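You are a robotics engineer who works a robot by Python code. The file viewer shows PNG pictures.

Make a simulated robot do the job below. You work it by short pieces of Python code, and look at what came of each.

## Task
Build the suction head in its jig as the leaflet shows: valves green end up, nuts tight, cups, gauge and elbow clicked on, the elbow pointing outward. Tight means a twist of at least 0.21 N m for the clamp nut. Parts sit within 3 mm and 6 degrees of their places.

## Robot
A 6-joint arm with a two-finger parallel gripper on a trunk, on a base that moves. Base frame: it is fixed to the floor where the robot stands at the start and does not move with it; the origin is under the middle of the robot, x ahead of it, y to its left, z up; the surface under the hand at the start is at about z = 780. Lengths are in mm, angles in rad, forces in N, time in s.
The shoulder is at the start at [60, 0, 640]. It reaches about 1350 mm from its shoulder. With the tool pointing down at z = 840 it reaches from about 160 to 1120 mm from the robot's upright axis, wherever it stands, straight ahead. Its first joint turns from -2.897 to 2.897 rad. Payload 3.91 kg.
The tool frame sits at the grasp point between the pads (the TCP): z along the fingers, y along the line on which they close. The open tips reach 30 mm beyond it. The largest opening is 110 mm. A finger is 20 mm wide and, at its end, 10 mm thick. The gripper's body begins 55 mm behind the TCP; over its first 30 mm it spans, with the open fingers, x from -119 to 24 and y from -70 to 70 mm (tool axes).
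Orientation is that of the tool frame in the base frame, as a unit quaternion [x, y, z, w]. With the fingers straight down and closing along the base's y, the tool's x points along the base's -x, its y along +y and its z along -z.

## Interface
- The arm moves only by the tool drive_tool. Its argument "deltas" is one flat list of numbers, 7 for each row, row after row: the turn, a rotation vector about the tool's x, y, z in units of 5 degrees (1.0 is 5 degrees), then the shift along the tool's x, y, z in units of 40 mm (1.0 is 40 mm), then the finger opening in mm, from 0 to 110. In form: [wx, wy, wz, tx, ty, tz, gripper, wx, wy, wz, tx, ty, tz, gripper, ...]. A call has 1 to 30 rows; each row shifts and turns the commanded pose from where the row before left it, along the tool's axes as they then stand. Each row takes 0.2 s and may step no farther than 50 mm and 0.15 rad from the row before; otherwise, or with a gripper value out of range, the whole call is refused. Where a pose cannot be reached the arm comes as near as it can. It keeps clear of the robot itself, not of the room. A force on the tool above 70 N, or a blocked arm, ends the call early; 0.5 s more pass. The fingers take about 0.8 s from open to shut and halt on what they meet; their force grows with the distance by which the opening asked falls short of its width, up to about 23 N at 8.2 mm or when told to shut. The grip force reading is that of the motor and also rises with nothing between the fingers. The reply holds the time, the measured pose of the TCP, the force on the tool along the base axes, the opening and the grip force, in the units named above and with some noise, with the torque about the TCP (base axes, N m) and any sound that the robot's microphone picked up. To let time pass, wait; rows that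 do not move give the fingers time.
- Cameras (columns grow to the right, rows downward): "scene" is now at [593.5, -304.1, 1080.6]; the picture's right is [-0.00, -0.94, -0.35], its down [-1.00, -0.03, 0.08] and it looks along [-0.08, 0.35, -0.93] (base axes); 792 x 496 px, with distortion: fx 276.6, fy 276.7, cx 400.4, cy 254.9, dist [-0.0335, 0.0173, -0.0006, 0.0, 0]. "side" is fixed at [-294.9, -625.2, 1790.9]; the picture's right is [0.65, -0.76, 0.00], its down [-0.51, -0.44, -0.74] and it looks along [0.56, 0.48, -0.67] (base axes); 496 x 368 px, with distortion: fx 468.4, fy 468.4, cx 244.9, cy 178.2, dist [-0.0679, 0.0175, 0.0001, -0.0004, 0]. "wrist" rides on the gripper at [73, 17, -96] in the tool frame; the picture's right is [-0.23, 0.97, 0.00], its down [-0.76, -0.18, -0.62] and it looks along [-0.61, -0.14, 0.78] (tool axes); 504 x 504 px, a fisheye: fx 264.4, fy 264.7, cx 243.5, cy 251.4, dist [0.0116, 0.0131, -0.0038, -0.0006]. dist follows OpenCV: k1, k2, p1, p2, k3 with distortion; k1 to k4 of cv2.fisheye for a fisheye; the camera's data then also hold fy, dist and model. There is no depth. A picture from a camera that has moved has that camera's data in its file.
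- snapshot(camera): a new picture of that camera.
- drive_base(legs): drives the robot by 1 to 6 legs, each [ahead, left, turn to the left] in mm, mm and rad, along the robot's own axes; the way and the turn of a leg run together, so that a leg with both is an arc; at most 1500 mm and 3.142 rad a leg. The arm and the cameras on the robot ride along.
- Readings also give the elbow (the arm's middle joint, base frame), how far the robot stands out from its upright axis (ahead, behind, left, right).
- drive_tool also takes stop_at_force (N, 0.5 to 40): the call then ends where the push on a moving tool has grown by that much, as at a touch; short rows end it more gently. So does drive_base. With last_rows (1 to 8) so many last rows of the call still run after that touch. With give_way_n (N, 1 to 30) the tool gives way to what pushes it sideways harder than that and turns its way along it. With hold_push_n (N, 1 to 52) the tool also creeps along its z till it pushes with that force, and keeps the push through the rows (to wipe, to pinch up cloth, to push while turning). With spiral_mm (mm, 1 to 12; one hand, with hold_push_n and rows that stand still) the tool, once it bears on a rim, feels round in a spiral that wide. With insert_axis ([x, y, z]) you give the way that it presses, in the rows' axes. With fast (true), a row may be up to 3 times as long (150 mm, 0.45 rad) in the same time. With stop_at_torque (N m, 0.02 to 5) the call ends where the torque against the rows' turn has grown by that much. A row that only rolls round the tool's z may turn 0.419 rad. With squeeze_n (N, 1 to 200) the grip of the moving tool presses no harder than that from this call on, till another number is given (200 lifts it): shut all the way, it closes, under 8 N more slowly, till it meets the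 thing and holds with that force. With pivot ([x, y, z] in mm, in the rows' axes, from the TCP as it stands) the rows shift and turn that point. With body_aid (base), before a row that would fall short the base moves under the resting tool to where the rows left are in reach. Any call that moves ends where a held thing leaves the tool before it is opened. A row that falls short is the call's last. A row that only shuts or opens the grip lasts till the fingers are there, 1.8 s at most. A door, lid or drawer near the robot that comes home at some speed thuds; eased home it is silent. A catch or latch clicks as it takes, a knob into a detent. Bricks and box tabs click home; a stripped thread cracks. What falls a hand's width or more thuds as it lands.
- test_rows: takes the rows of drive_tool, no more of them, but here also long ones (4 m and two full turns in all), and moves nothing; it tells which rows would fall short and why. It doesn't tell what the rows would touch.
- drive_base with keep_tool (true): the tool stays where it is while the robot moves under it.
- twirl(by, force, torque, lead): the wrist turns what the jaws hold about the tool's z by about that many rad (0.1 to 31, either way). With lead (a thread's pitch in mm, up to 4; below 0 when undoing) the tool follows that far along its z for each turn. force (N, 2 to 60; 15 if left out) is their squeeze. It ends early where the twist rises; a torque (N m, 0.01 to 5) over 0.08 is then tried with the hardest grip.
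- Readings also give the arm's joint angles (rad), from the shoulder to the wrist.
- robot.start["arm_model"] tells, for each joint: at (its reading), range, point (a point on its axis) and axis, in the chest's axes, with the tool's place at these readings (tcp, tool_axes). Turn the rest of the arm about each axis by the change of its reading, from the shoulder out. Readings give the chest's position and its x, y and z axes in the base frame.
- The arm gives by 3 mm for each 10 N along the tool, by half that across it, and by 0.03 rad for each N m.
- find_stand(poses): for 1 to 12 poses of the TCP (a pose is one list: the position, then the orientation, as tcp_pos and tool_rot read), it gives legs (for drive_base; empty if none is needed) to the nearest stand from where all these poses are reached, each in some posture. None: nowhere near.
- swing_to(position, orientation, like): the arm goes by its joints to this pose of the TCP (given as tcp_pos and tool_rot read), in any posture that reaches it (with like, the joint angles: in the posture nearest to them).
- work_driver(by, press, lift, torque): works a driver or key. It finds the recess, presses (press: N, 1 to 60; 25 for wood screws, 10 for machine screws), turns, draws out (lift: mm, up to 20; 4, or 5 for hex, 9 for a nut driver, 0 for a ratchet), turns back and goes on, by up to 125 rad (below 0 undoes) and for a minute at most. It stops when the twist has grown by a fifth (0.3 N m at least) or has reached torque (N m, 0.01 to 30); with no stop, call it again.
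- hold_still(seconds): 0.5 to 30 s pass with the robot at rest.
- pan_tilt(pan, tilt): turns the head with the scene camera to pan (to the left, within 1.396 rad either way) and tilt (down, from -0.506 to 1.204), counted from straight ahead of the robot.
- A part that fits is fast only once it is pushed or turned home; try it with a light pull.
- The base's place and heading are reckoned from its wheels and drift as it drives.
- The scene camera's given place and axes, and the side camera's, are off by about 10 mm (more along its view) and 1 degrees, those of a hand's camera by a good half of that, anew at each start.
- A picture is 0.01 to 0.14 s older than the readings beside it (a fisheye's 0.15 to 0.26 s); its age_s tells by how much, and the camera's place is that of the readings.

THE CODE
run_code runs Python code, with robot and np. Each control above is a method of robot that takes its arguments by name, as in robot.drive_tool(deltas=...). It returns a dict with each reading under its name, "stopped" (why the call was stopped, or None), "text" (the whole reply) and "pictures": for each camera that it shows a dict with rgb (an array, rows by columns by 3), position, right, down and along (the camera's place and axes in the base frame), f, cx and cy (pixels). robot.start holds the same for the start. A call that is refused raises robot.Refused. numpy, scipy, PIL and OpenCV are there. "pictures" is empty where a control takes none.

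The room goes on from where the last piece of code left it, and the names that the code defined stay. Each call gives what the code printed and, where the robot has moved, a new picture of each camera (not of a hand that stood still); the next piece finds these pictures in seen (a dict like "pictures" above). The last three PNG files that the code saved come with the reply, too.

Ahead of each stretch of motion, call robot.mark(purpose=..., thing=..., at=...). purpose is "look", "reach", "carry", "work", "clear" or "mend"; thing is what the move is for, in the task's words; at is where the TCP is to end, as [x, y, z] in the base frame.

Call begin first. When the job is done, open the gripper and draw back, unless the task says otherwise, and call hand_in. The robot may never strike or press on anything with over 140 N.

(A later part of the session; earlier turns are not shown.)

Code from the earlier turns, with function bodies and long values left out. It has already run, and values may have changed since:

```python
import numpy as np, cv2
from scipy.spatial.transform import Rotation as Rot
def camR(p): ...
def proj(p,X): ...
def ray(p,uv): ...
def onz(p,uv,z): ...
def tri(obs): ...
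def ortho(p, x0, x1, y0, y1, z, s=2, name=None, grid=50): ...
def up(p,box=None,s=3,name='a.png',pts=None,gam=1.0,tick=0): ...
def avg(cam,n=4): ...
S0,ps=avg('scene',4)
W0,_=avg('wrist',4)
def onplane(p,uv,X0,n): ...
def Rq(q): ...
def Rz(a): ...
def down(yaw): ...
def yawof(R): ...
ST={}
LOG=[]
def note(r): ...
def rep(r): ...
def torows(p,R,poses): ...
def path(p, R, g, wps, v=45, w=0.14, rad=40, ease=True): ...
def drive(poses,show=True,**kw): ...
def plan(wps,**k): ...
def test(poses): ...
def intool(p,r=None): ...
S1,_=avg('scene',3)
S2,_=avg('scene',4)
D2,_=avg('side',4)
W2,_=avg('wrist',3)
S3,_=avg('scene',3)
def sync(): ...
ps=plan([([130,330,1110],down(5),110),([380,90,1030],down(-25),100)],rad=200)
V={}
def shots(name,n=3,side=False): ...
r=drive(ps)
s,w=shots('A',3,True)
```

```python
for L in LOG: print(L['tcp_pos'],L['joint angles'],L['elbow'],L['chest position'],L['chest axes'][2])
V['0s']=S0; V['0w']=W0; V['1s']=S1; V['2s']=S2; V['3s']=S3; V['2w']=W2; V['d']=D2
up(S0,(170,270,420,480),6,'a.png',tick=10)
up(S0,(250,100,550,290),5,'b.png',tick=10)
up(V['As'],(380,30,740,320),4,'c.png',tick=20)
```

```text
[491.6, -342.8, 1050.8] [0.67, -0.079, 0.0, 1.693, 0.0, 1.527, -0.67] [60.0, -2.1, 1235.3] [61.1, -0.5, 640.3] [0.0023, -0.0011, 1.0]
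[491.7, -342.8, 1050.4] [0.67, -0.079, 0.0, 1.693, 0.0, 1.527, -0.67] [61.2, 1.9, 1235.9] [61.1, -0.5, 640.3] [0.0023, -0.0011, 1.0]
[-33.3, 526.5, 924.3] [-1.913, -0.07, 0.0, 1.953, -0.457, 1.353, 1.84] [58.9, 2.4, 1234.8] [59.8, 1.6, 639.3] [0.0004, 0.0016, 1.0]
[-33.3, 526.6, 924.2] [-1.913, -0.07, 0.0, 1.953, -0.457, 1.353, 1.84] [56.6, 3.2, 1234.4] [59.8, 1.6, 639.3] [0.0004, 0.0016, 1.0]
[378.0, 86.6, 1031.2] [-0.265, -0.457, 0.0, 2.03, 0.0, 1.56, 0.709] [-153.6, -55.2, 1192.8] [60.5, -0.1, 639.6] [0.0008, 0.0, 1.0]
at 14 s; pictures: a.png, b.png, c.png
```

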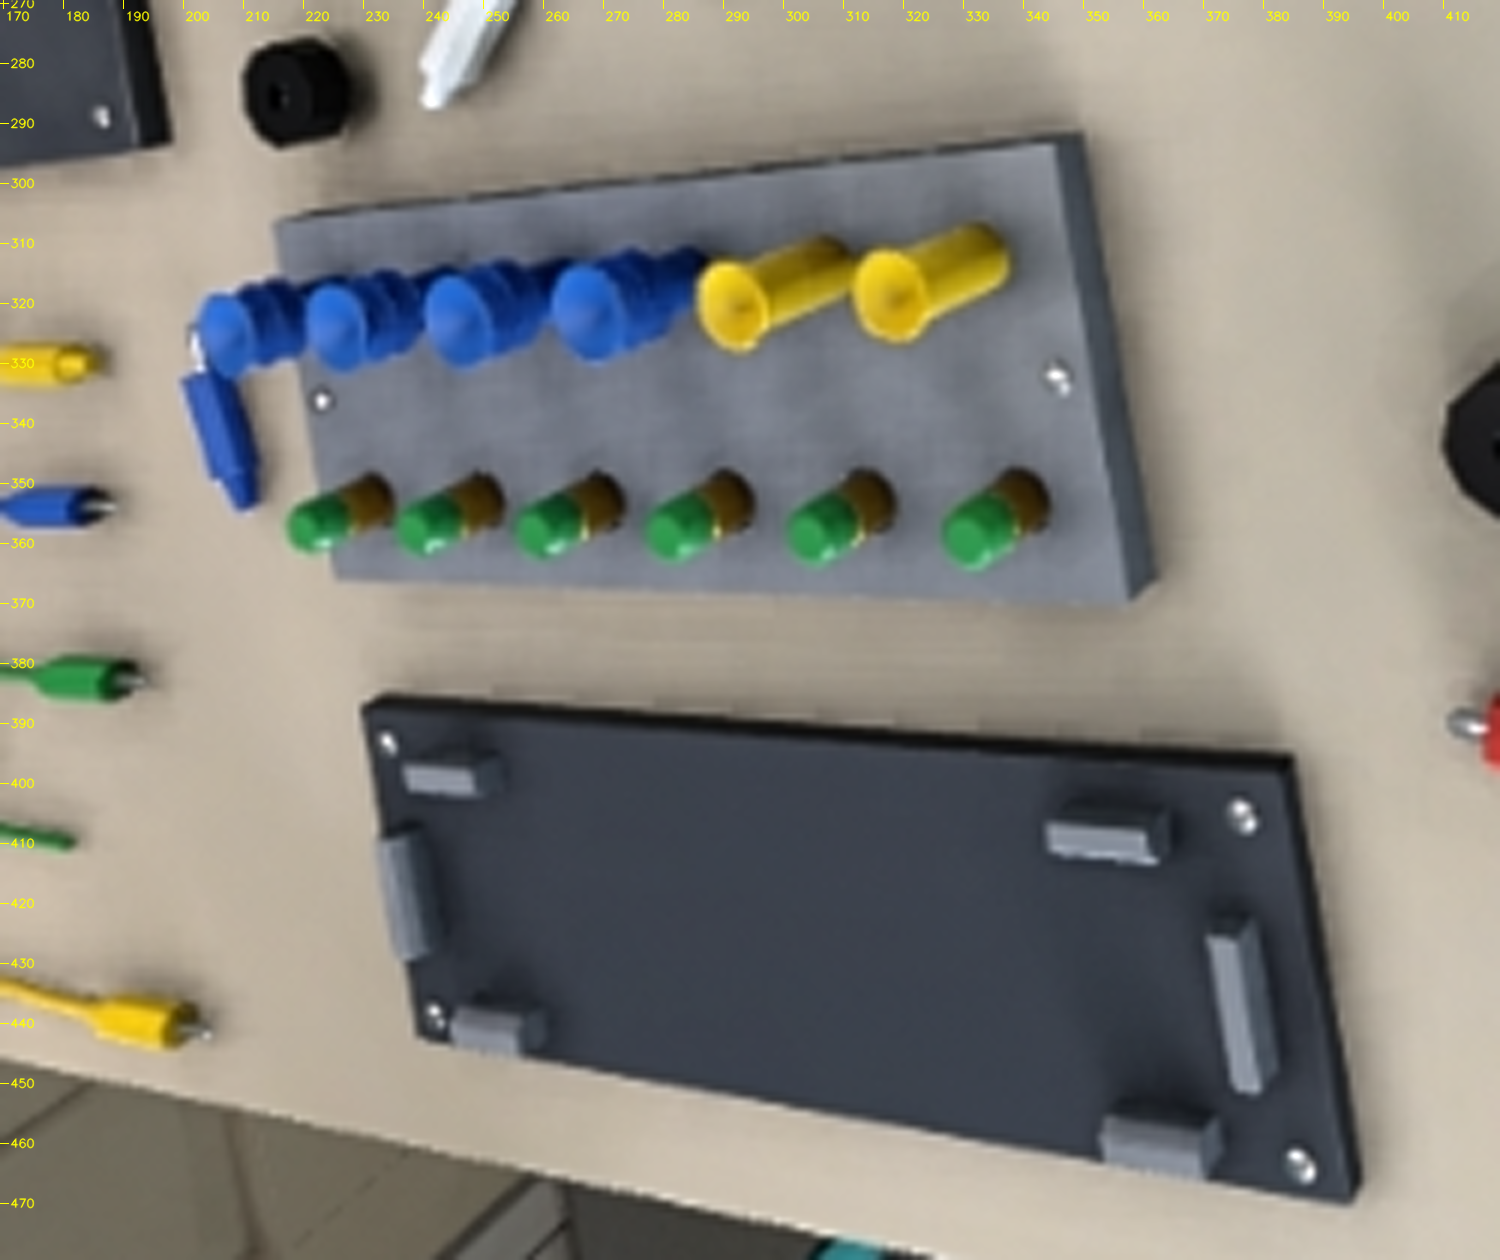

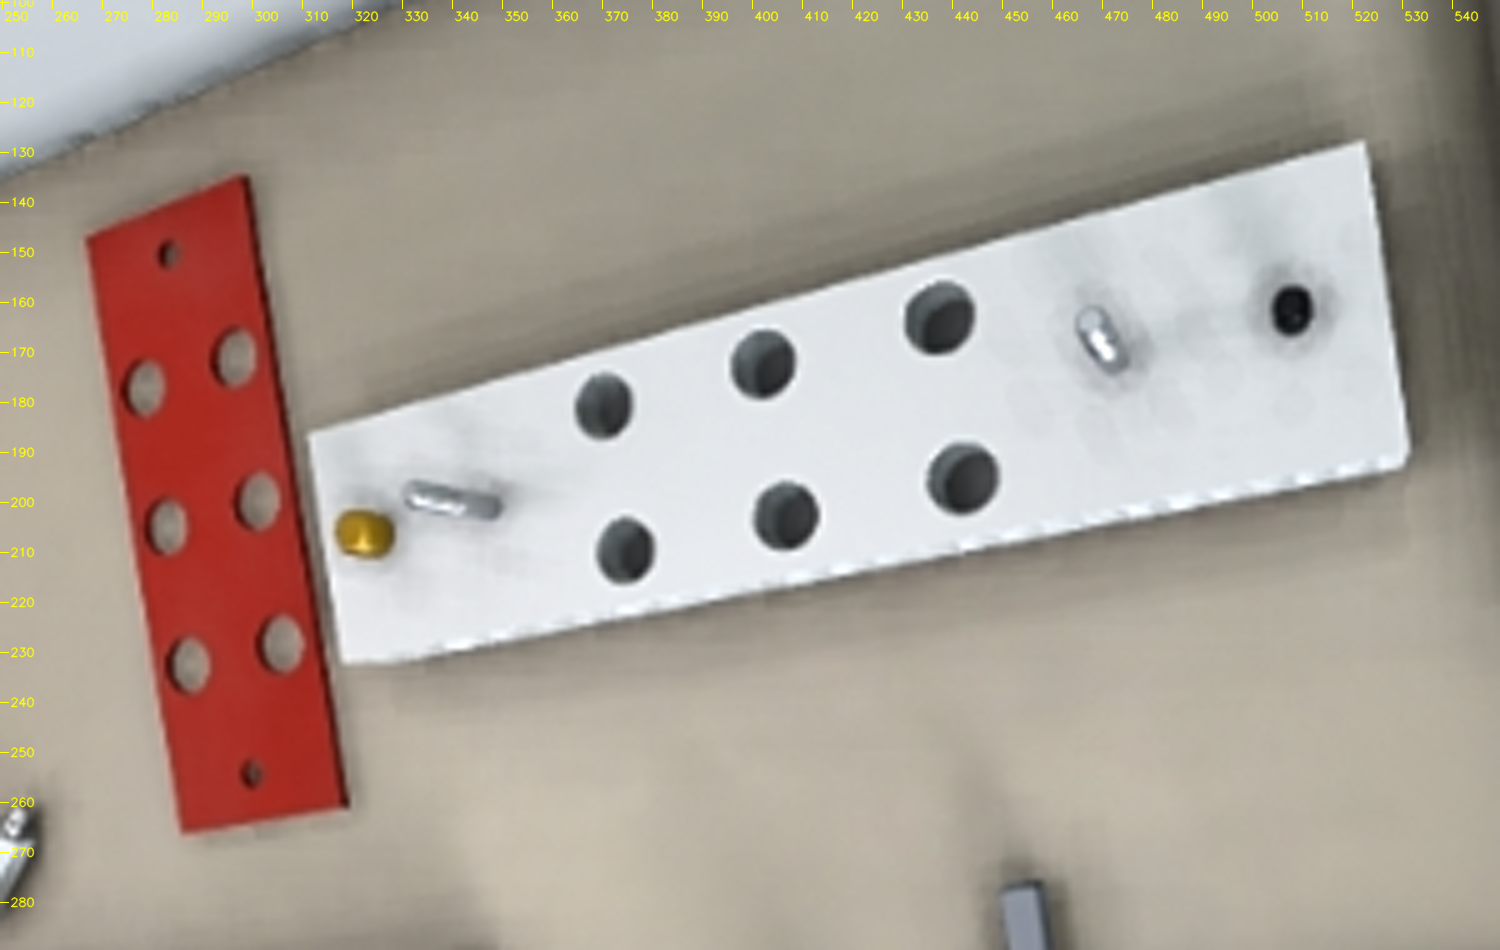

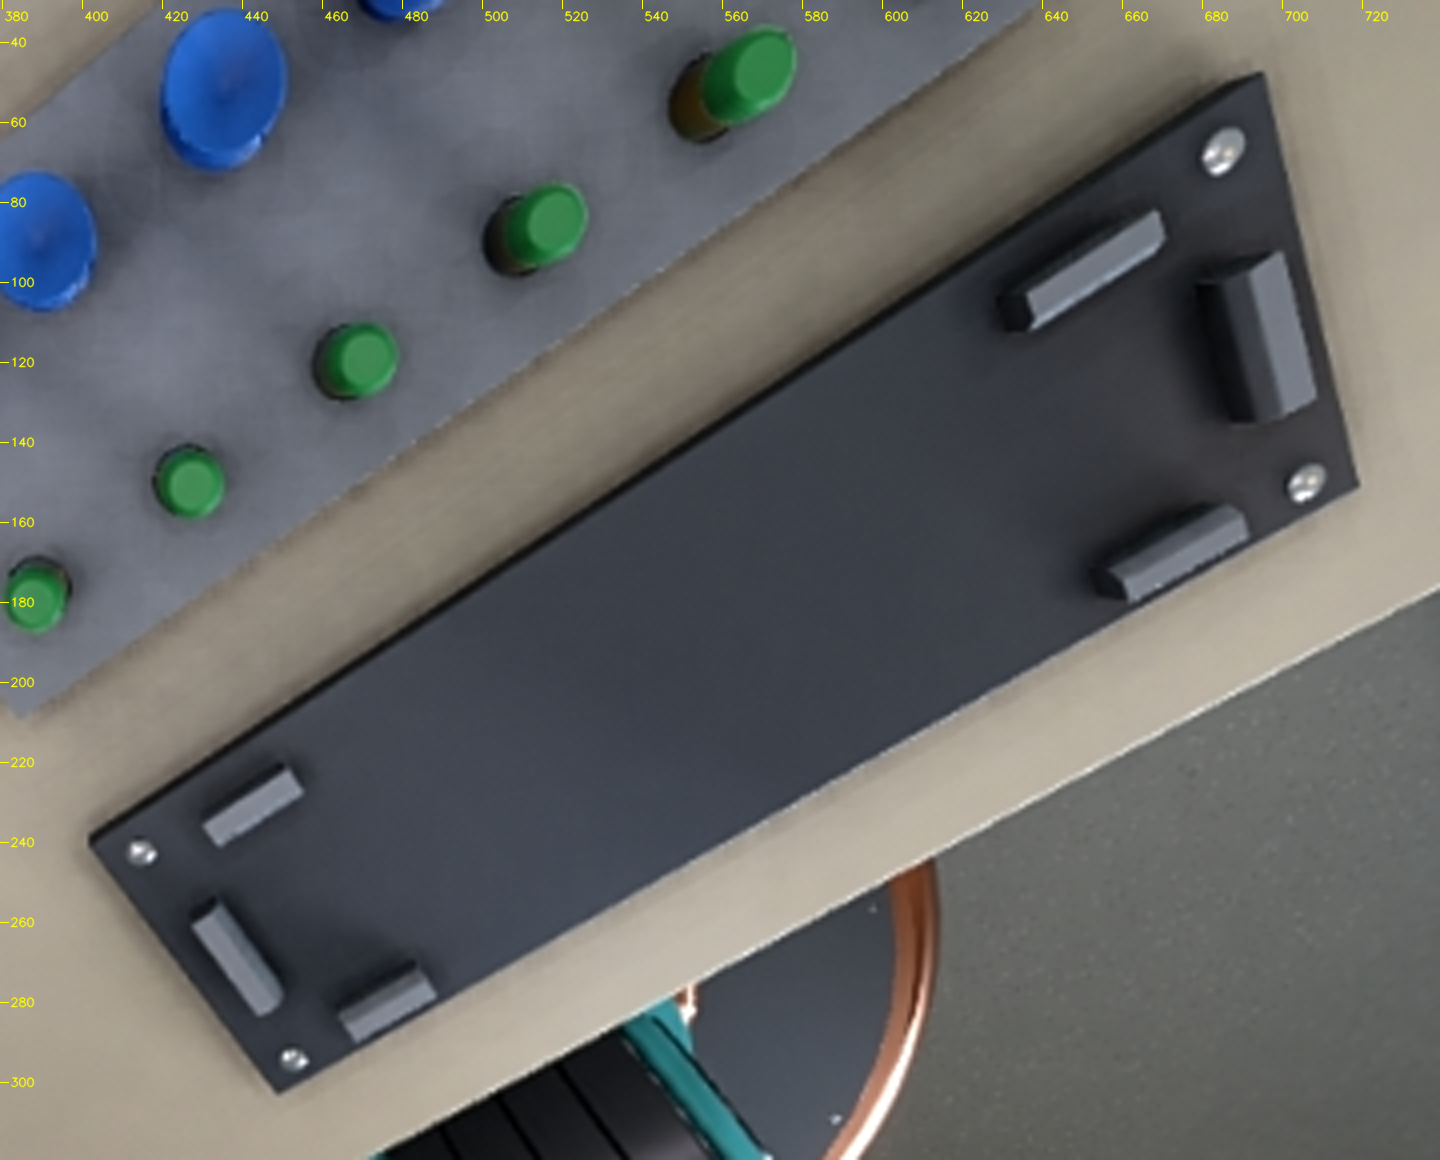

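```python
H=np.array([[370.4,180.6],[402.2,172.3],[437.6,163],[374.6,209.6],[406.8,202.6],[442.1,195.2]])
X=onz(S0,H,798); print(X, X.mean(0)); d=(X[0]+X[3]-X[2]-X[5]); print(np.degrees(np.arctan2(-d[0],d[1])))
print(onz(S1,[[480,349],[770,298]],0), onz(S1,[[0,333],[455,265]],780))
sync()
c=X.mean(0)
robot.mark(purpose="reach",thing="manifold block",at=[float(c[0]),float(c[1]),815])
ps=plan([([c[0],c[1],915],down(-81),84)])
r=drive(ps)
s,w=shots('B',3,True); print(intool(s),intool(w))
up(s,None,2,'a.png'); up(w,None,2.5,'b.png')
```

```text
[[ 651.37 -161.49  798.  ]
 [ 657.62 -199.47  798.  ]
 [ 664.08 -237.97  798.  ]
 [ 619.02 -166.46  798.  ]
 [ 625.32 -204.72  798.  ]
 [ 631.39 -242.93  798.  ]] [ 641.47 -202.17  798.  ]
9.314034671587498
[[  836.11  -646.11     0.  ]
 [ 1040.16 -1884.41     0.  ]] [[ 722.35  112.8   780.  ]
 [ 808.44 -412.02  780.  ]]
t 17.1 p [642.1, -203.4, 917.1] yaw -81.24 tz [   -5.    -9. -1000.] F [-0.5, 0.0, -0.9] T [-0.04, -0.05, 0.0] gap 84.4 0.1 stop None
    joints allow a turn about the tool's z of : [1.92, -4.014]
(array([-65.04,  -0.23, -23.58]), array([[-0.  ,  0.91,  0.41],
       [-1.  , -0.  , -0.  ],
       [-0.  , -0.41,  0.91]])) (array([ 73.54,  17.52, -96.31]), array([[-0.23, -0.76, -0.61],
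       [ 0.97, -0.18, -0.14],
       [ 0.  , -0.62,  0.78]]))
at 17 s; pictures: scene, wrist, side, a.png, b.png
```

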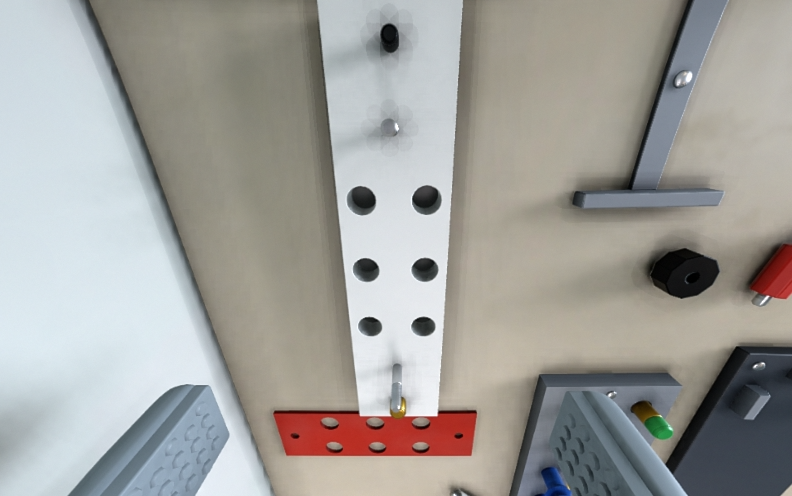

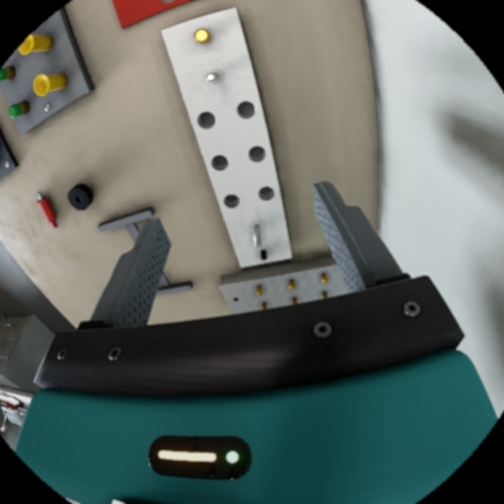

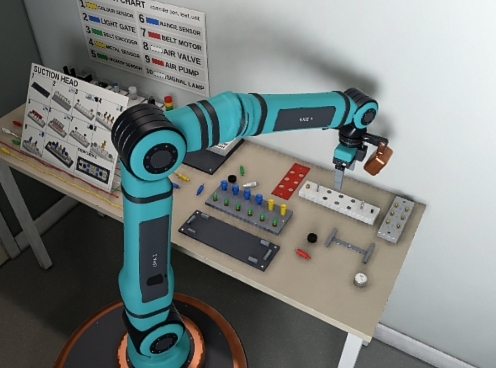

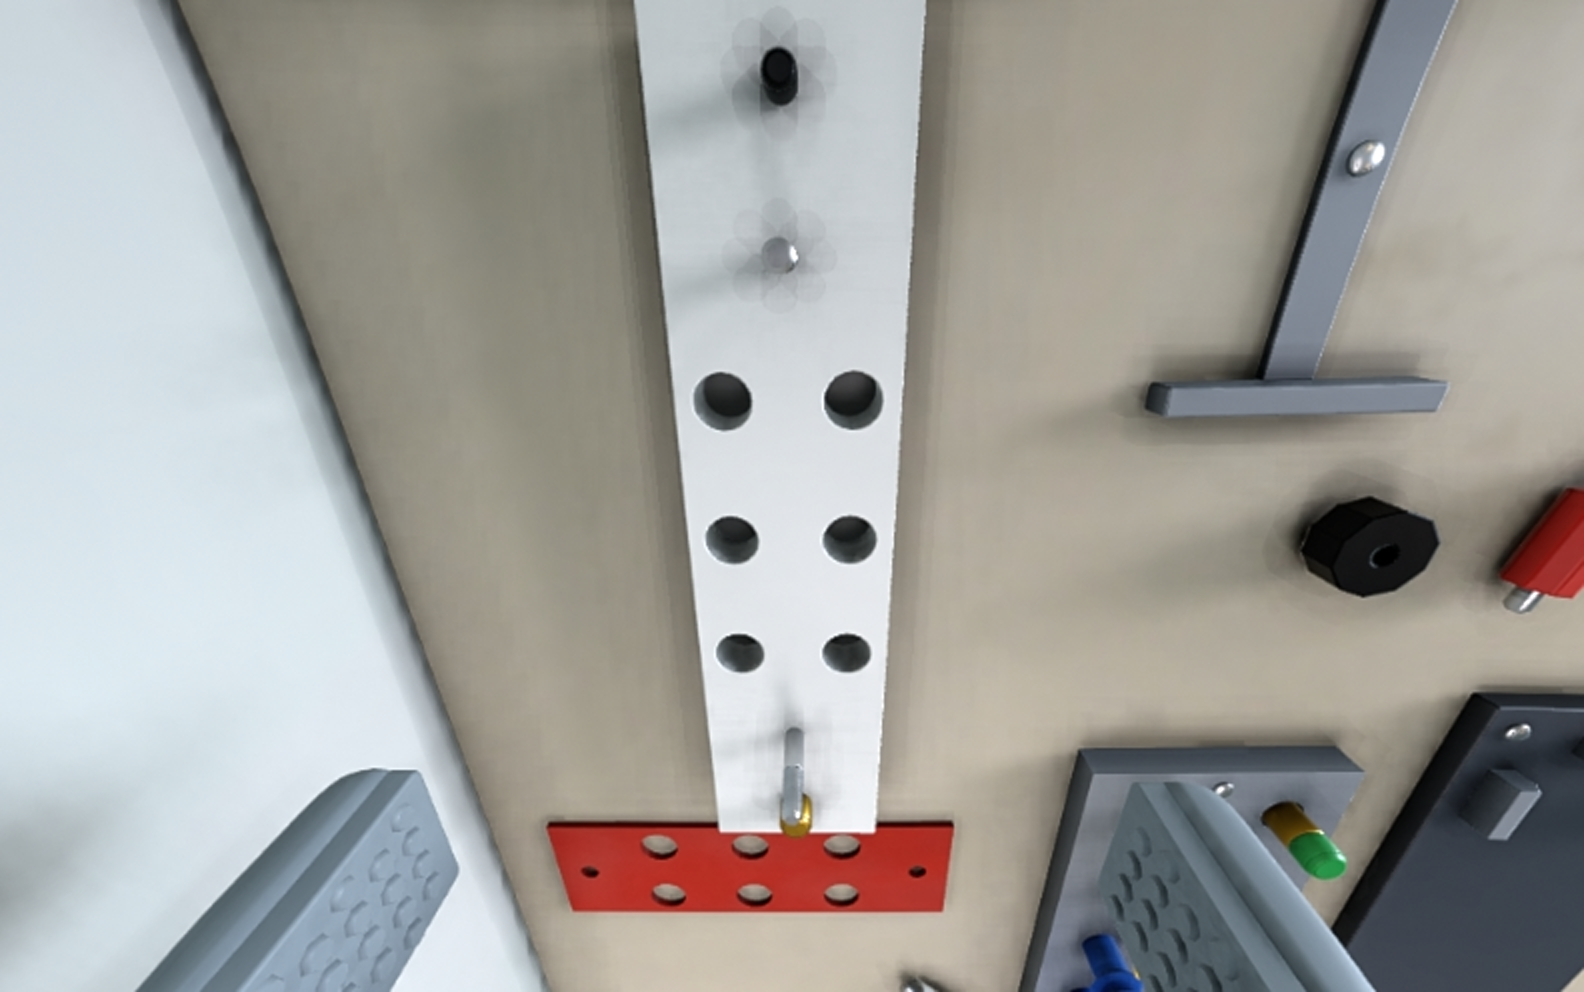

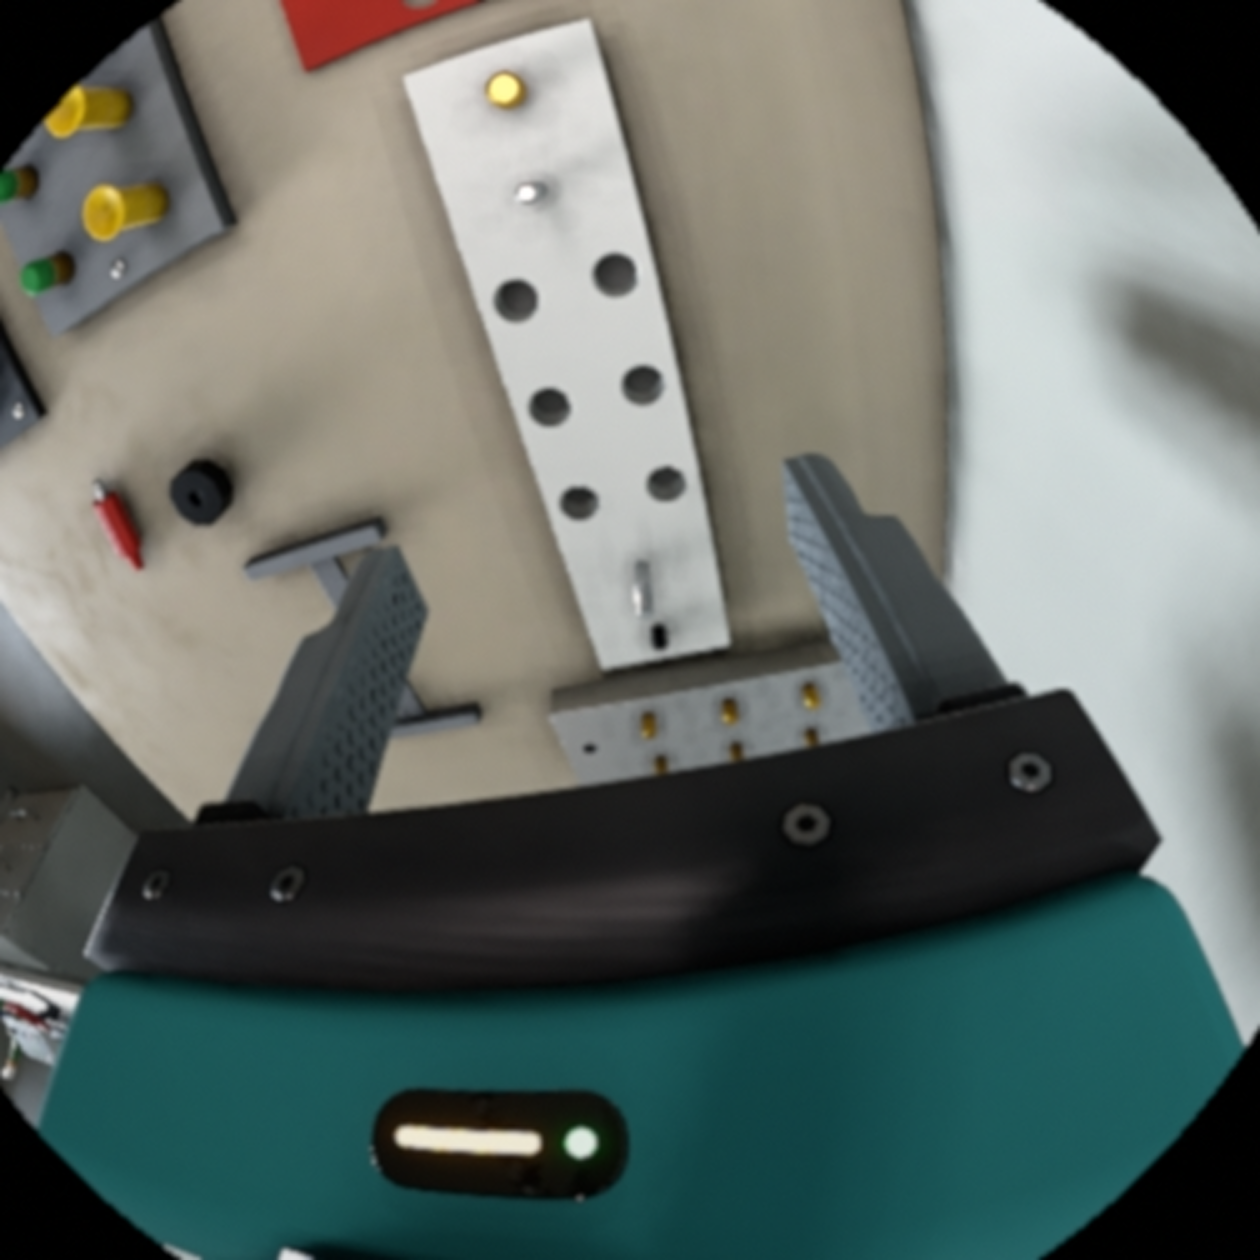

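```python
AM=robot.start['arm_model']
def fk(r):
    q=np.array(r['joint angles'])-np.array(AM['at']); R=np.eye(3); t=np.zeros(3)
    for i in range(7):
        a=np.array(AM['axis'][i]); 
        if np.linalg.norm(a)<.5: continue
        Ri=Rot.from_rotvec(a/np.linalg.norm(a)*q[i]).as_matrix(); c=np.array(AM['point'][i])
        t=t+R@(c-Ri@c); R=R@Ri
    C=np.array(r['chest axes']).T
    return C@(R@np.array(AM['tcp'])+t)+r['chest position'], C@R@np.array(AM['tool_axes']).T
for L in LOG:
    p,R=fk(L); print(p-L['tcp_pos'], Rot.from_matrix(Rq(L['tool_rot']).T@R).as_rotvec()*1000)
W2['tp']=S3['tp']=np.array(LOG[3]['tcp_pos']); W2['tR']=S3['tR']=Rq(LOG[3]['tool_rot'])
W0['tp']=np.array(LOG[0]['tcp_pos']); W0['tR']=Rq(LOG[0]['tool_rot'])
for s_,w_ in [(S3,W2),(V['As'],V['Aw']),(V['Bs'],V['Bw'])]:
    print('rel',camR(s_).T@(w_['position']-s_['position']), Rot.from_matrix(camR(s_).T@camR(w_)).as_rotvec()*1000)
    print('   s',s_['tR'].T@(s_['position']-s_['tp']),Rot.from_matrix(s_['tR'].T@camR(s_)).as_rotvec()*1000)
    print('   w',w_['tR'].T@(w_['position']-w_['tp']),Rot.from_matrix(w_['tR'].T@camR(w_)).as_rotvec()*1000)
w_=W0;print('   w',w_['tR'].T@(w_['position']-w_['tp']),Rot.from_matrix(w_['tR'].T@camR(w_)).as_rotvec()*1000)
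for c in ('scene','wrist'):
    for i in range(3):
        q=robot.snapshot(camera=c)['pictures'][c]; print(c,q['position'],q['along']*1000,q['age_s'])
    q=seen[c]; print(c,q['position'],q['along']*1000,q['age_s'])
print(open('now.json').read()[:1500])
```

```text
[-2.3   2.62  2.31] [ 2.26 -0.37 -0.03]
[-2.4   2.62  2.71] [ 2.26 -0.37 -0.03]
[-2.37  2.32  0.02] [ 3.51 -1.92  0.96]
[-2.37  2.22  0.12] [ 3.51 -1.92  0.96]
[-1.98  0.58  1.87] [ 2.   -3.69  0.1 ]
[-2.96  0.94  1.93] [-1.39 -0.84 -1.67]
rel [-17.3  154.64 -10.21] [  -42.63  1511.79 -2490.52]
   s [-65.65   0.54 -23.59] [ -325.65   329.79 -1544.56]
   w [ 71.53  18.13 -95.63] [-476.42 -605.76 1723.52]
rel [-17.47 154.53 -10.03] [  -41.65  1514.82 -2489.03]
   s [-65.64  -0.   -24.5 ] [ -325.04   330.23 -1546.54]
   w [ 71.56  17.5  -96.3 ] [-479.33 -606.7  1720.89]
rel [-17.83 156.16 -10.16] [  -41.01  1513.84 -2490.39]
   s [-65.04  -0.23 -23.58] [ -326.74   330.02 -1546.88]
   w [ 73.54  17.52 -96.31] [-479.05 -603.56 1721.01]
   w [ 72.1   17.79 -96.16] [-476.77 -603.12 1723.37]
scene [ 651.9 -267.5  941.2] [ -68.7  393.3 -916.9] 0.047
scene [ 651.9 -267.5  941.2] [ -68.7  393.3 -916.9] 0.047
scene [ 651.9 -267.5  941.2] [ -68.7  393.3 -916.9] 0.047
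scene [ 651.9 -267.5  941.2] [ -68.7  393.3 -916.9] 0.047
wrist [ 648.7 -127.2 1012.7] [ -50.7 -629.3 -775.5] 0.162
wrist [ 648.7 -127.2 1012.7] [ -50.7 -629.3 -775.5] 0.162
wrist [ 648.7 -127.2 1012.7] [ -50.7 -629.3 -775.5] 0.162
wrist [ 648.7 -127.2 1012.7] [ -50.7 -629.3 -775.5] 0.162
{"scene": "pics/063_scene", "wrist": "pics/063_wrist", "side": "pics/063_side"}
at 17 s; pictures: none, as the robot has not moved
```

```python
src3=r'''
from scipy.optimize import least_squares
from scipy.ndimage import map_coordinates, gaussian_filter1d
import scipy.sparse as sp
def rv(v): return Rot.from_rotvec(v).as_matrix()
def setpose(p,t,R):
    q=dict(p); q['position']=np.array(t); q['right'],q['down'],q['along']=R.T; return q
def samp(p,X):
    uv=proj(p,X); im=p['rgb'].astype(float)
    return np.stack([map_coordinates(im[...,c],[uv[...,1],uv[...,0]],order=3,mode='nearest') for c in range(3)],-1),uv
def findedge(prof,ds,pol=None,sm=1.5):
    g=gaussian_filter1d(prof,sm,axis=1,order=1)
    m=np.linalg.norm(g,axis=2) if pol is None else g@np.asarray(pol,float)
    k=np.argmax(m[:,2:-2],1)+2; i=np.arange(len(k))
    a,b,c=m[i,k-1],m[i,k],m[i,k+1]; den=a-2*b+c
    sub=np.where(den<0,0.5*(a-c)/np.where(den<0,den,-1),0).clip(-1,1)
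    return ds[k]+sub*(ds[1]-ds[0]), b*((k>2)&(k<len(ds)-3))
def circ(p,X,r,rng=1.5,pol=None,arc=None,fixr=False,it=3,ax=None,n=48):
    X=np.array(X,float); th=np.linspace(0,2*np.pi,n,endpoint=False) if arc is None else np.radians(np.concatenate([np.linspace(a,b,n//2) for a,b in np.reshape(arc,(-1,2))]))
    ax=np.eye(3) if ax is None else ax
    U=np.cos(th)[:,None]*ax[:,0]+np.sin(th)[:,None]*ax[:,1]; u2=np.stack([np.cos(th),np.sin(th)],1)
    for k in range(it):
        ds=np.linspace(-rng,rng,31)
        prof,uv=samp(p,X+U[:,None]*(r+ds)[None,:,None])
        d,m=findedge(prof,ds,pol); pts=u2*(r+d)[:,None]; w=np.clip(m/max(np.percentile(m,70),1e-6),0,1)
        f=lambda x:w*(np.linalg.norm(pts-x[:2],axis=1)-(r if fixr else x[2]))
        o=least_squares(f,[0,0,r],loss='cauchy',f_scale=0.15)
        E=X+U*(r+d)[:,None]
        X=X+ax[:,:2]@o.x[:2]; r=r if fixr else o.x[2]
    return dict(X=X,r=r,uv=proj(p,X),res=np.median(np.abs(o.fun)),E=E[w>0.3],m=np.median(m))
def edge(p,A,B,rng=1.5,pol=None,nrm=None,n=30,it=2):
    A=np.array(A,float); B=np.array(B,float); t=np.linspace(0,1,n)
    N=np.cross([0,0,1],B-A) if nrm is None else np.array(nrm,float); N/=np.linalg.norm(N)
    for k in range(it):
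        ds=np.linspace(-rng,rng,31); P=A+t[:,None]*(B-A)
        prof,uv=samp(p,P[:,None]+ds[None,:,None]*N); d,m=findedge(prof,ds,pol); w=np.clip(m/max(np.percentile(m,70),1e-6),0,1)
        o=least_squares(lambda x:w*(x[0]*(1-t)+x[1]*t-d),[np.median(d)]*2,loss='cauchy',f_scale=0.15)
        E=P+d[:,None]*N; A=A+N*o.x[0]; B=B+N*o.x[1]
    return dict(A=A,B=B,res=np.median(np.abs(o.fun)),E=E[w>0.3])
CAL={}
def view(n,T=None):
    p=V[n]; c=n[-1]; d=CAL.get('T'+n[:-1],np.zeros(6)) if T is None else T
    if 'tp' in p and p.get('fixed',True):
        R=p['tR']@rv(d[3:]); t=p['tp']+d[:3]
        return setpose(p,t+R@CAL['t'+c],R@rv(CAL['r'+c]))
    # other head poses: the given pose with the same error of the mount
    Rg=camR(p); dR=MG[1].T@rv(CAL['rs']); dt=MG[1].T@(CAL['ts']-MG[0]); d=CAL.get('G'+n,np.zeros(6))
    return setpose(p,p['position']+Rg@dt+d[:3],Rg@dR@rv(d[3:]))
def toolpose(k):
    p=V[k+'w']; d=CAL.get('T'+k,np.zeros(6)); return p['tp']+d[:3],p['tR']@rv(d[3:])
def toolcam(n):
    return setpose(V[n],CAL['t'+n[-1]],rv(CAL['r'+n[-1]]))
def solve(free,fun,**k):
    sizes=[np.size(CAL[f]) for f in free]; off=np.concatenate([[0],np.cumsum(sizes)])
    def put(x):
        for f,a,b in zip(free,off[:-1],off[1:]): CAL[f]=x[a:b].copy()
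    def F(x): put(x); return fun()
    o=least_squares(F,np.concatenate([np.ravel(CAL[f]) for f in free]).astype(float),x_scale='jac',**k); put(o.x)
    try:
        sd=np.sqrt(np.diag(np.linalg.inv(o.jac.T@o.jac))); o.sd={f:sd[a:b] for f,a,b in zip(free,off[:-1],off[1:])}
    except Exception: o.sd={}
    return o
'''
open('h3.py','w').write(src3); exec(src3)
MG=(np.mean([V[n]['tR'].T@(V[n]['position']-V[n]['tp']) for n in ('3s','As','Bs')],0),Rot.from_matrix([V[n]['tR'].T@camR(V[n]) for n in ('3s','As','Bs')]).mean().as_matrix())
WG=(np.mean([V[n]['tR'].T@(V[n]['position']-V[n]['tp']) for n in ('0w','2w','Aw','Bw')],0),Rot.from_matrix([V[n]['tR'].T@camR(V[n]) for n in ('0w','2w','Aw','Bw')]).mean().as_matrix())
CAL.update(ts=MG[0].copy(),rs=Rot.from_matrix(MG[1]).as_rotvec(),tw=WG[0].copy(),rw=Rot.from_matrix(WG[1]).as_rotvec())
up(V['Aw'],(70,40,400,320),4.5,'a.png',tick=20)
up(V['0w'],(160,0,504,300),4.5,'b.png',tick=20)
up(V['1s'],(0,270,520,496),3,'c.png',tick=20)
```

```text
at 17 s; pictures: a.png, b.png, c.png
```

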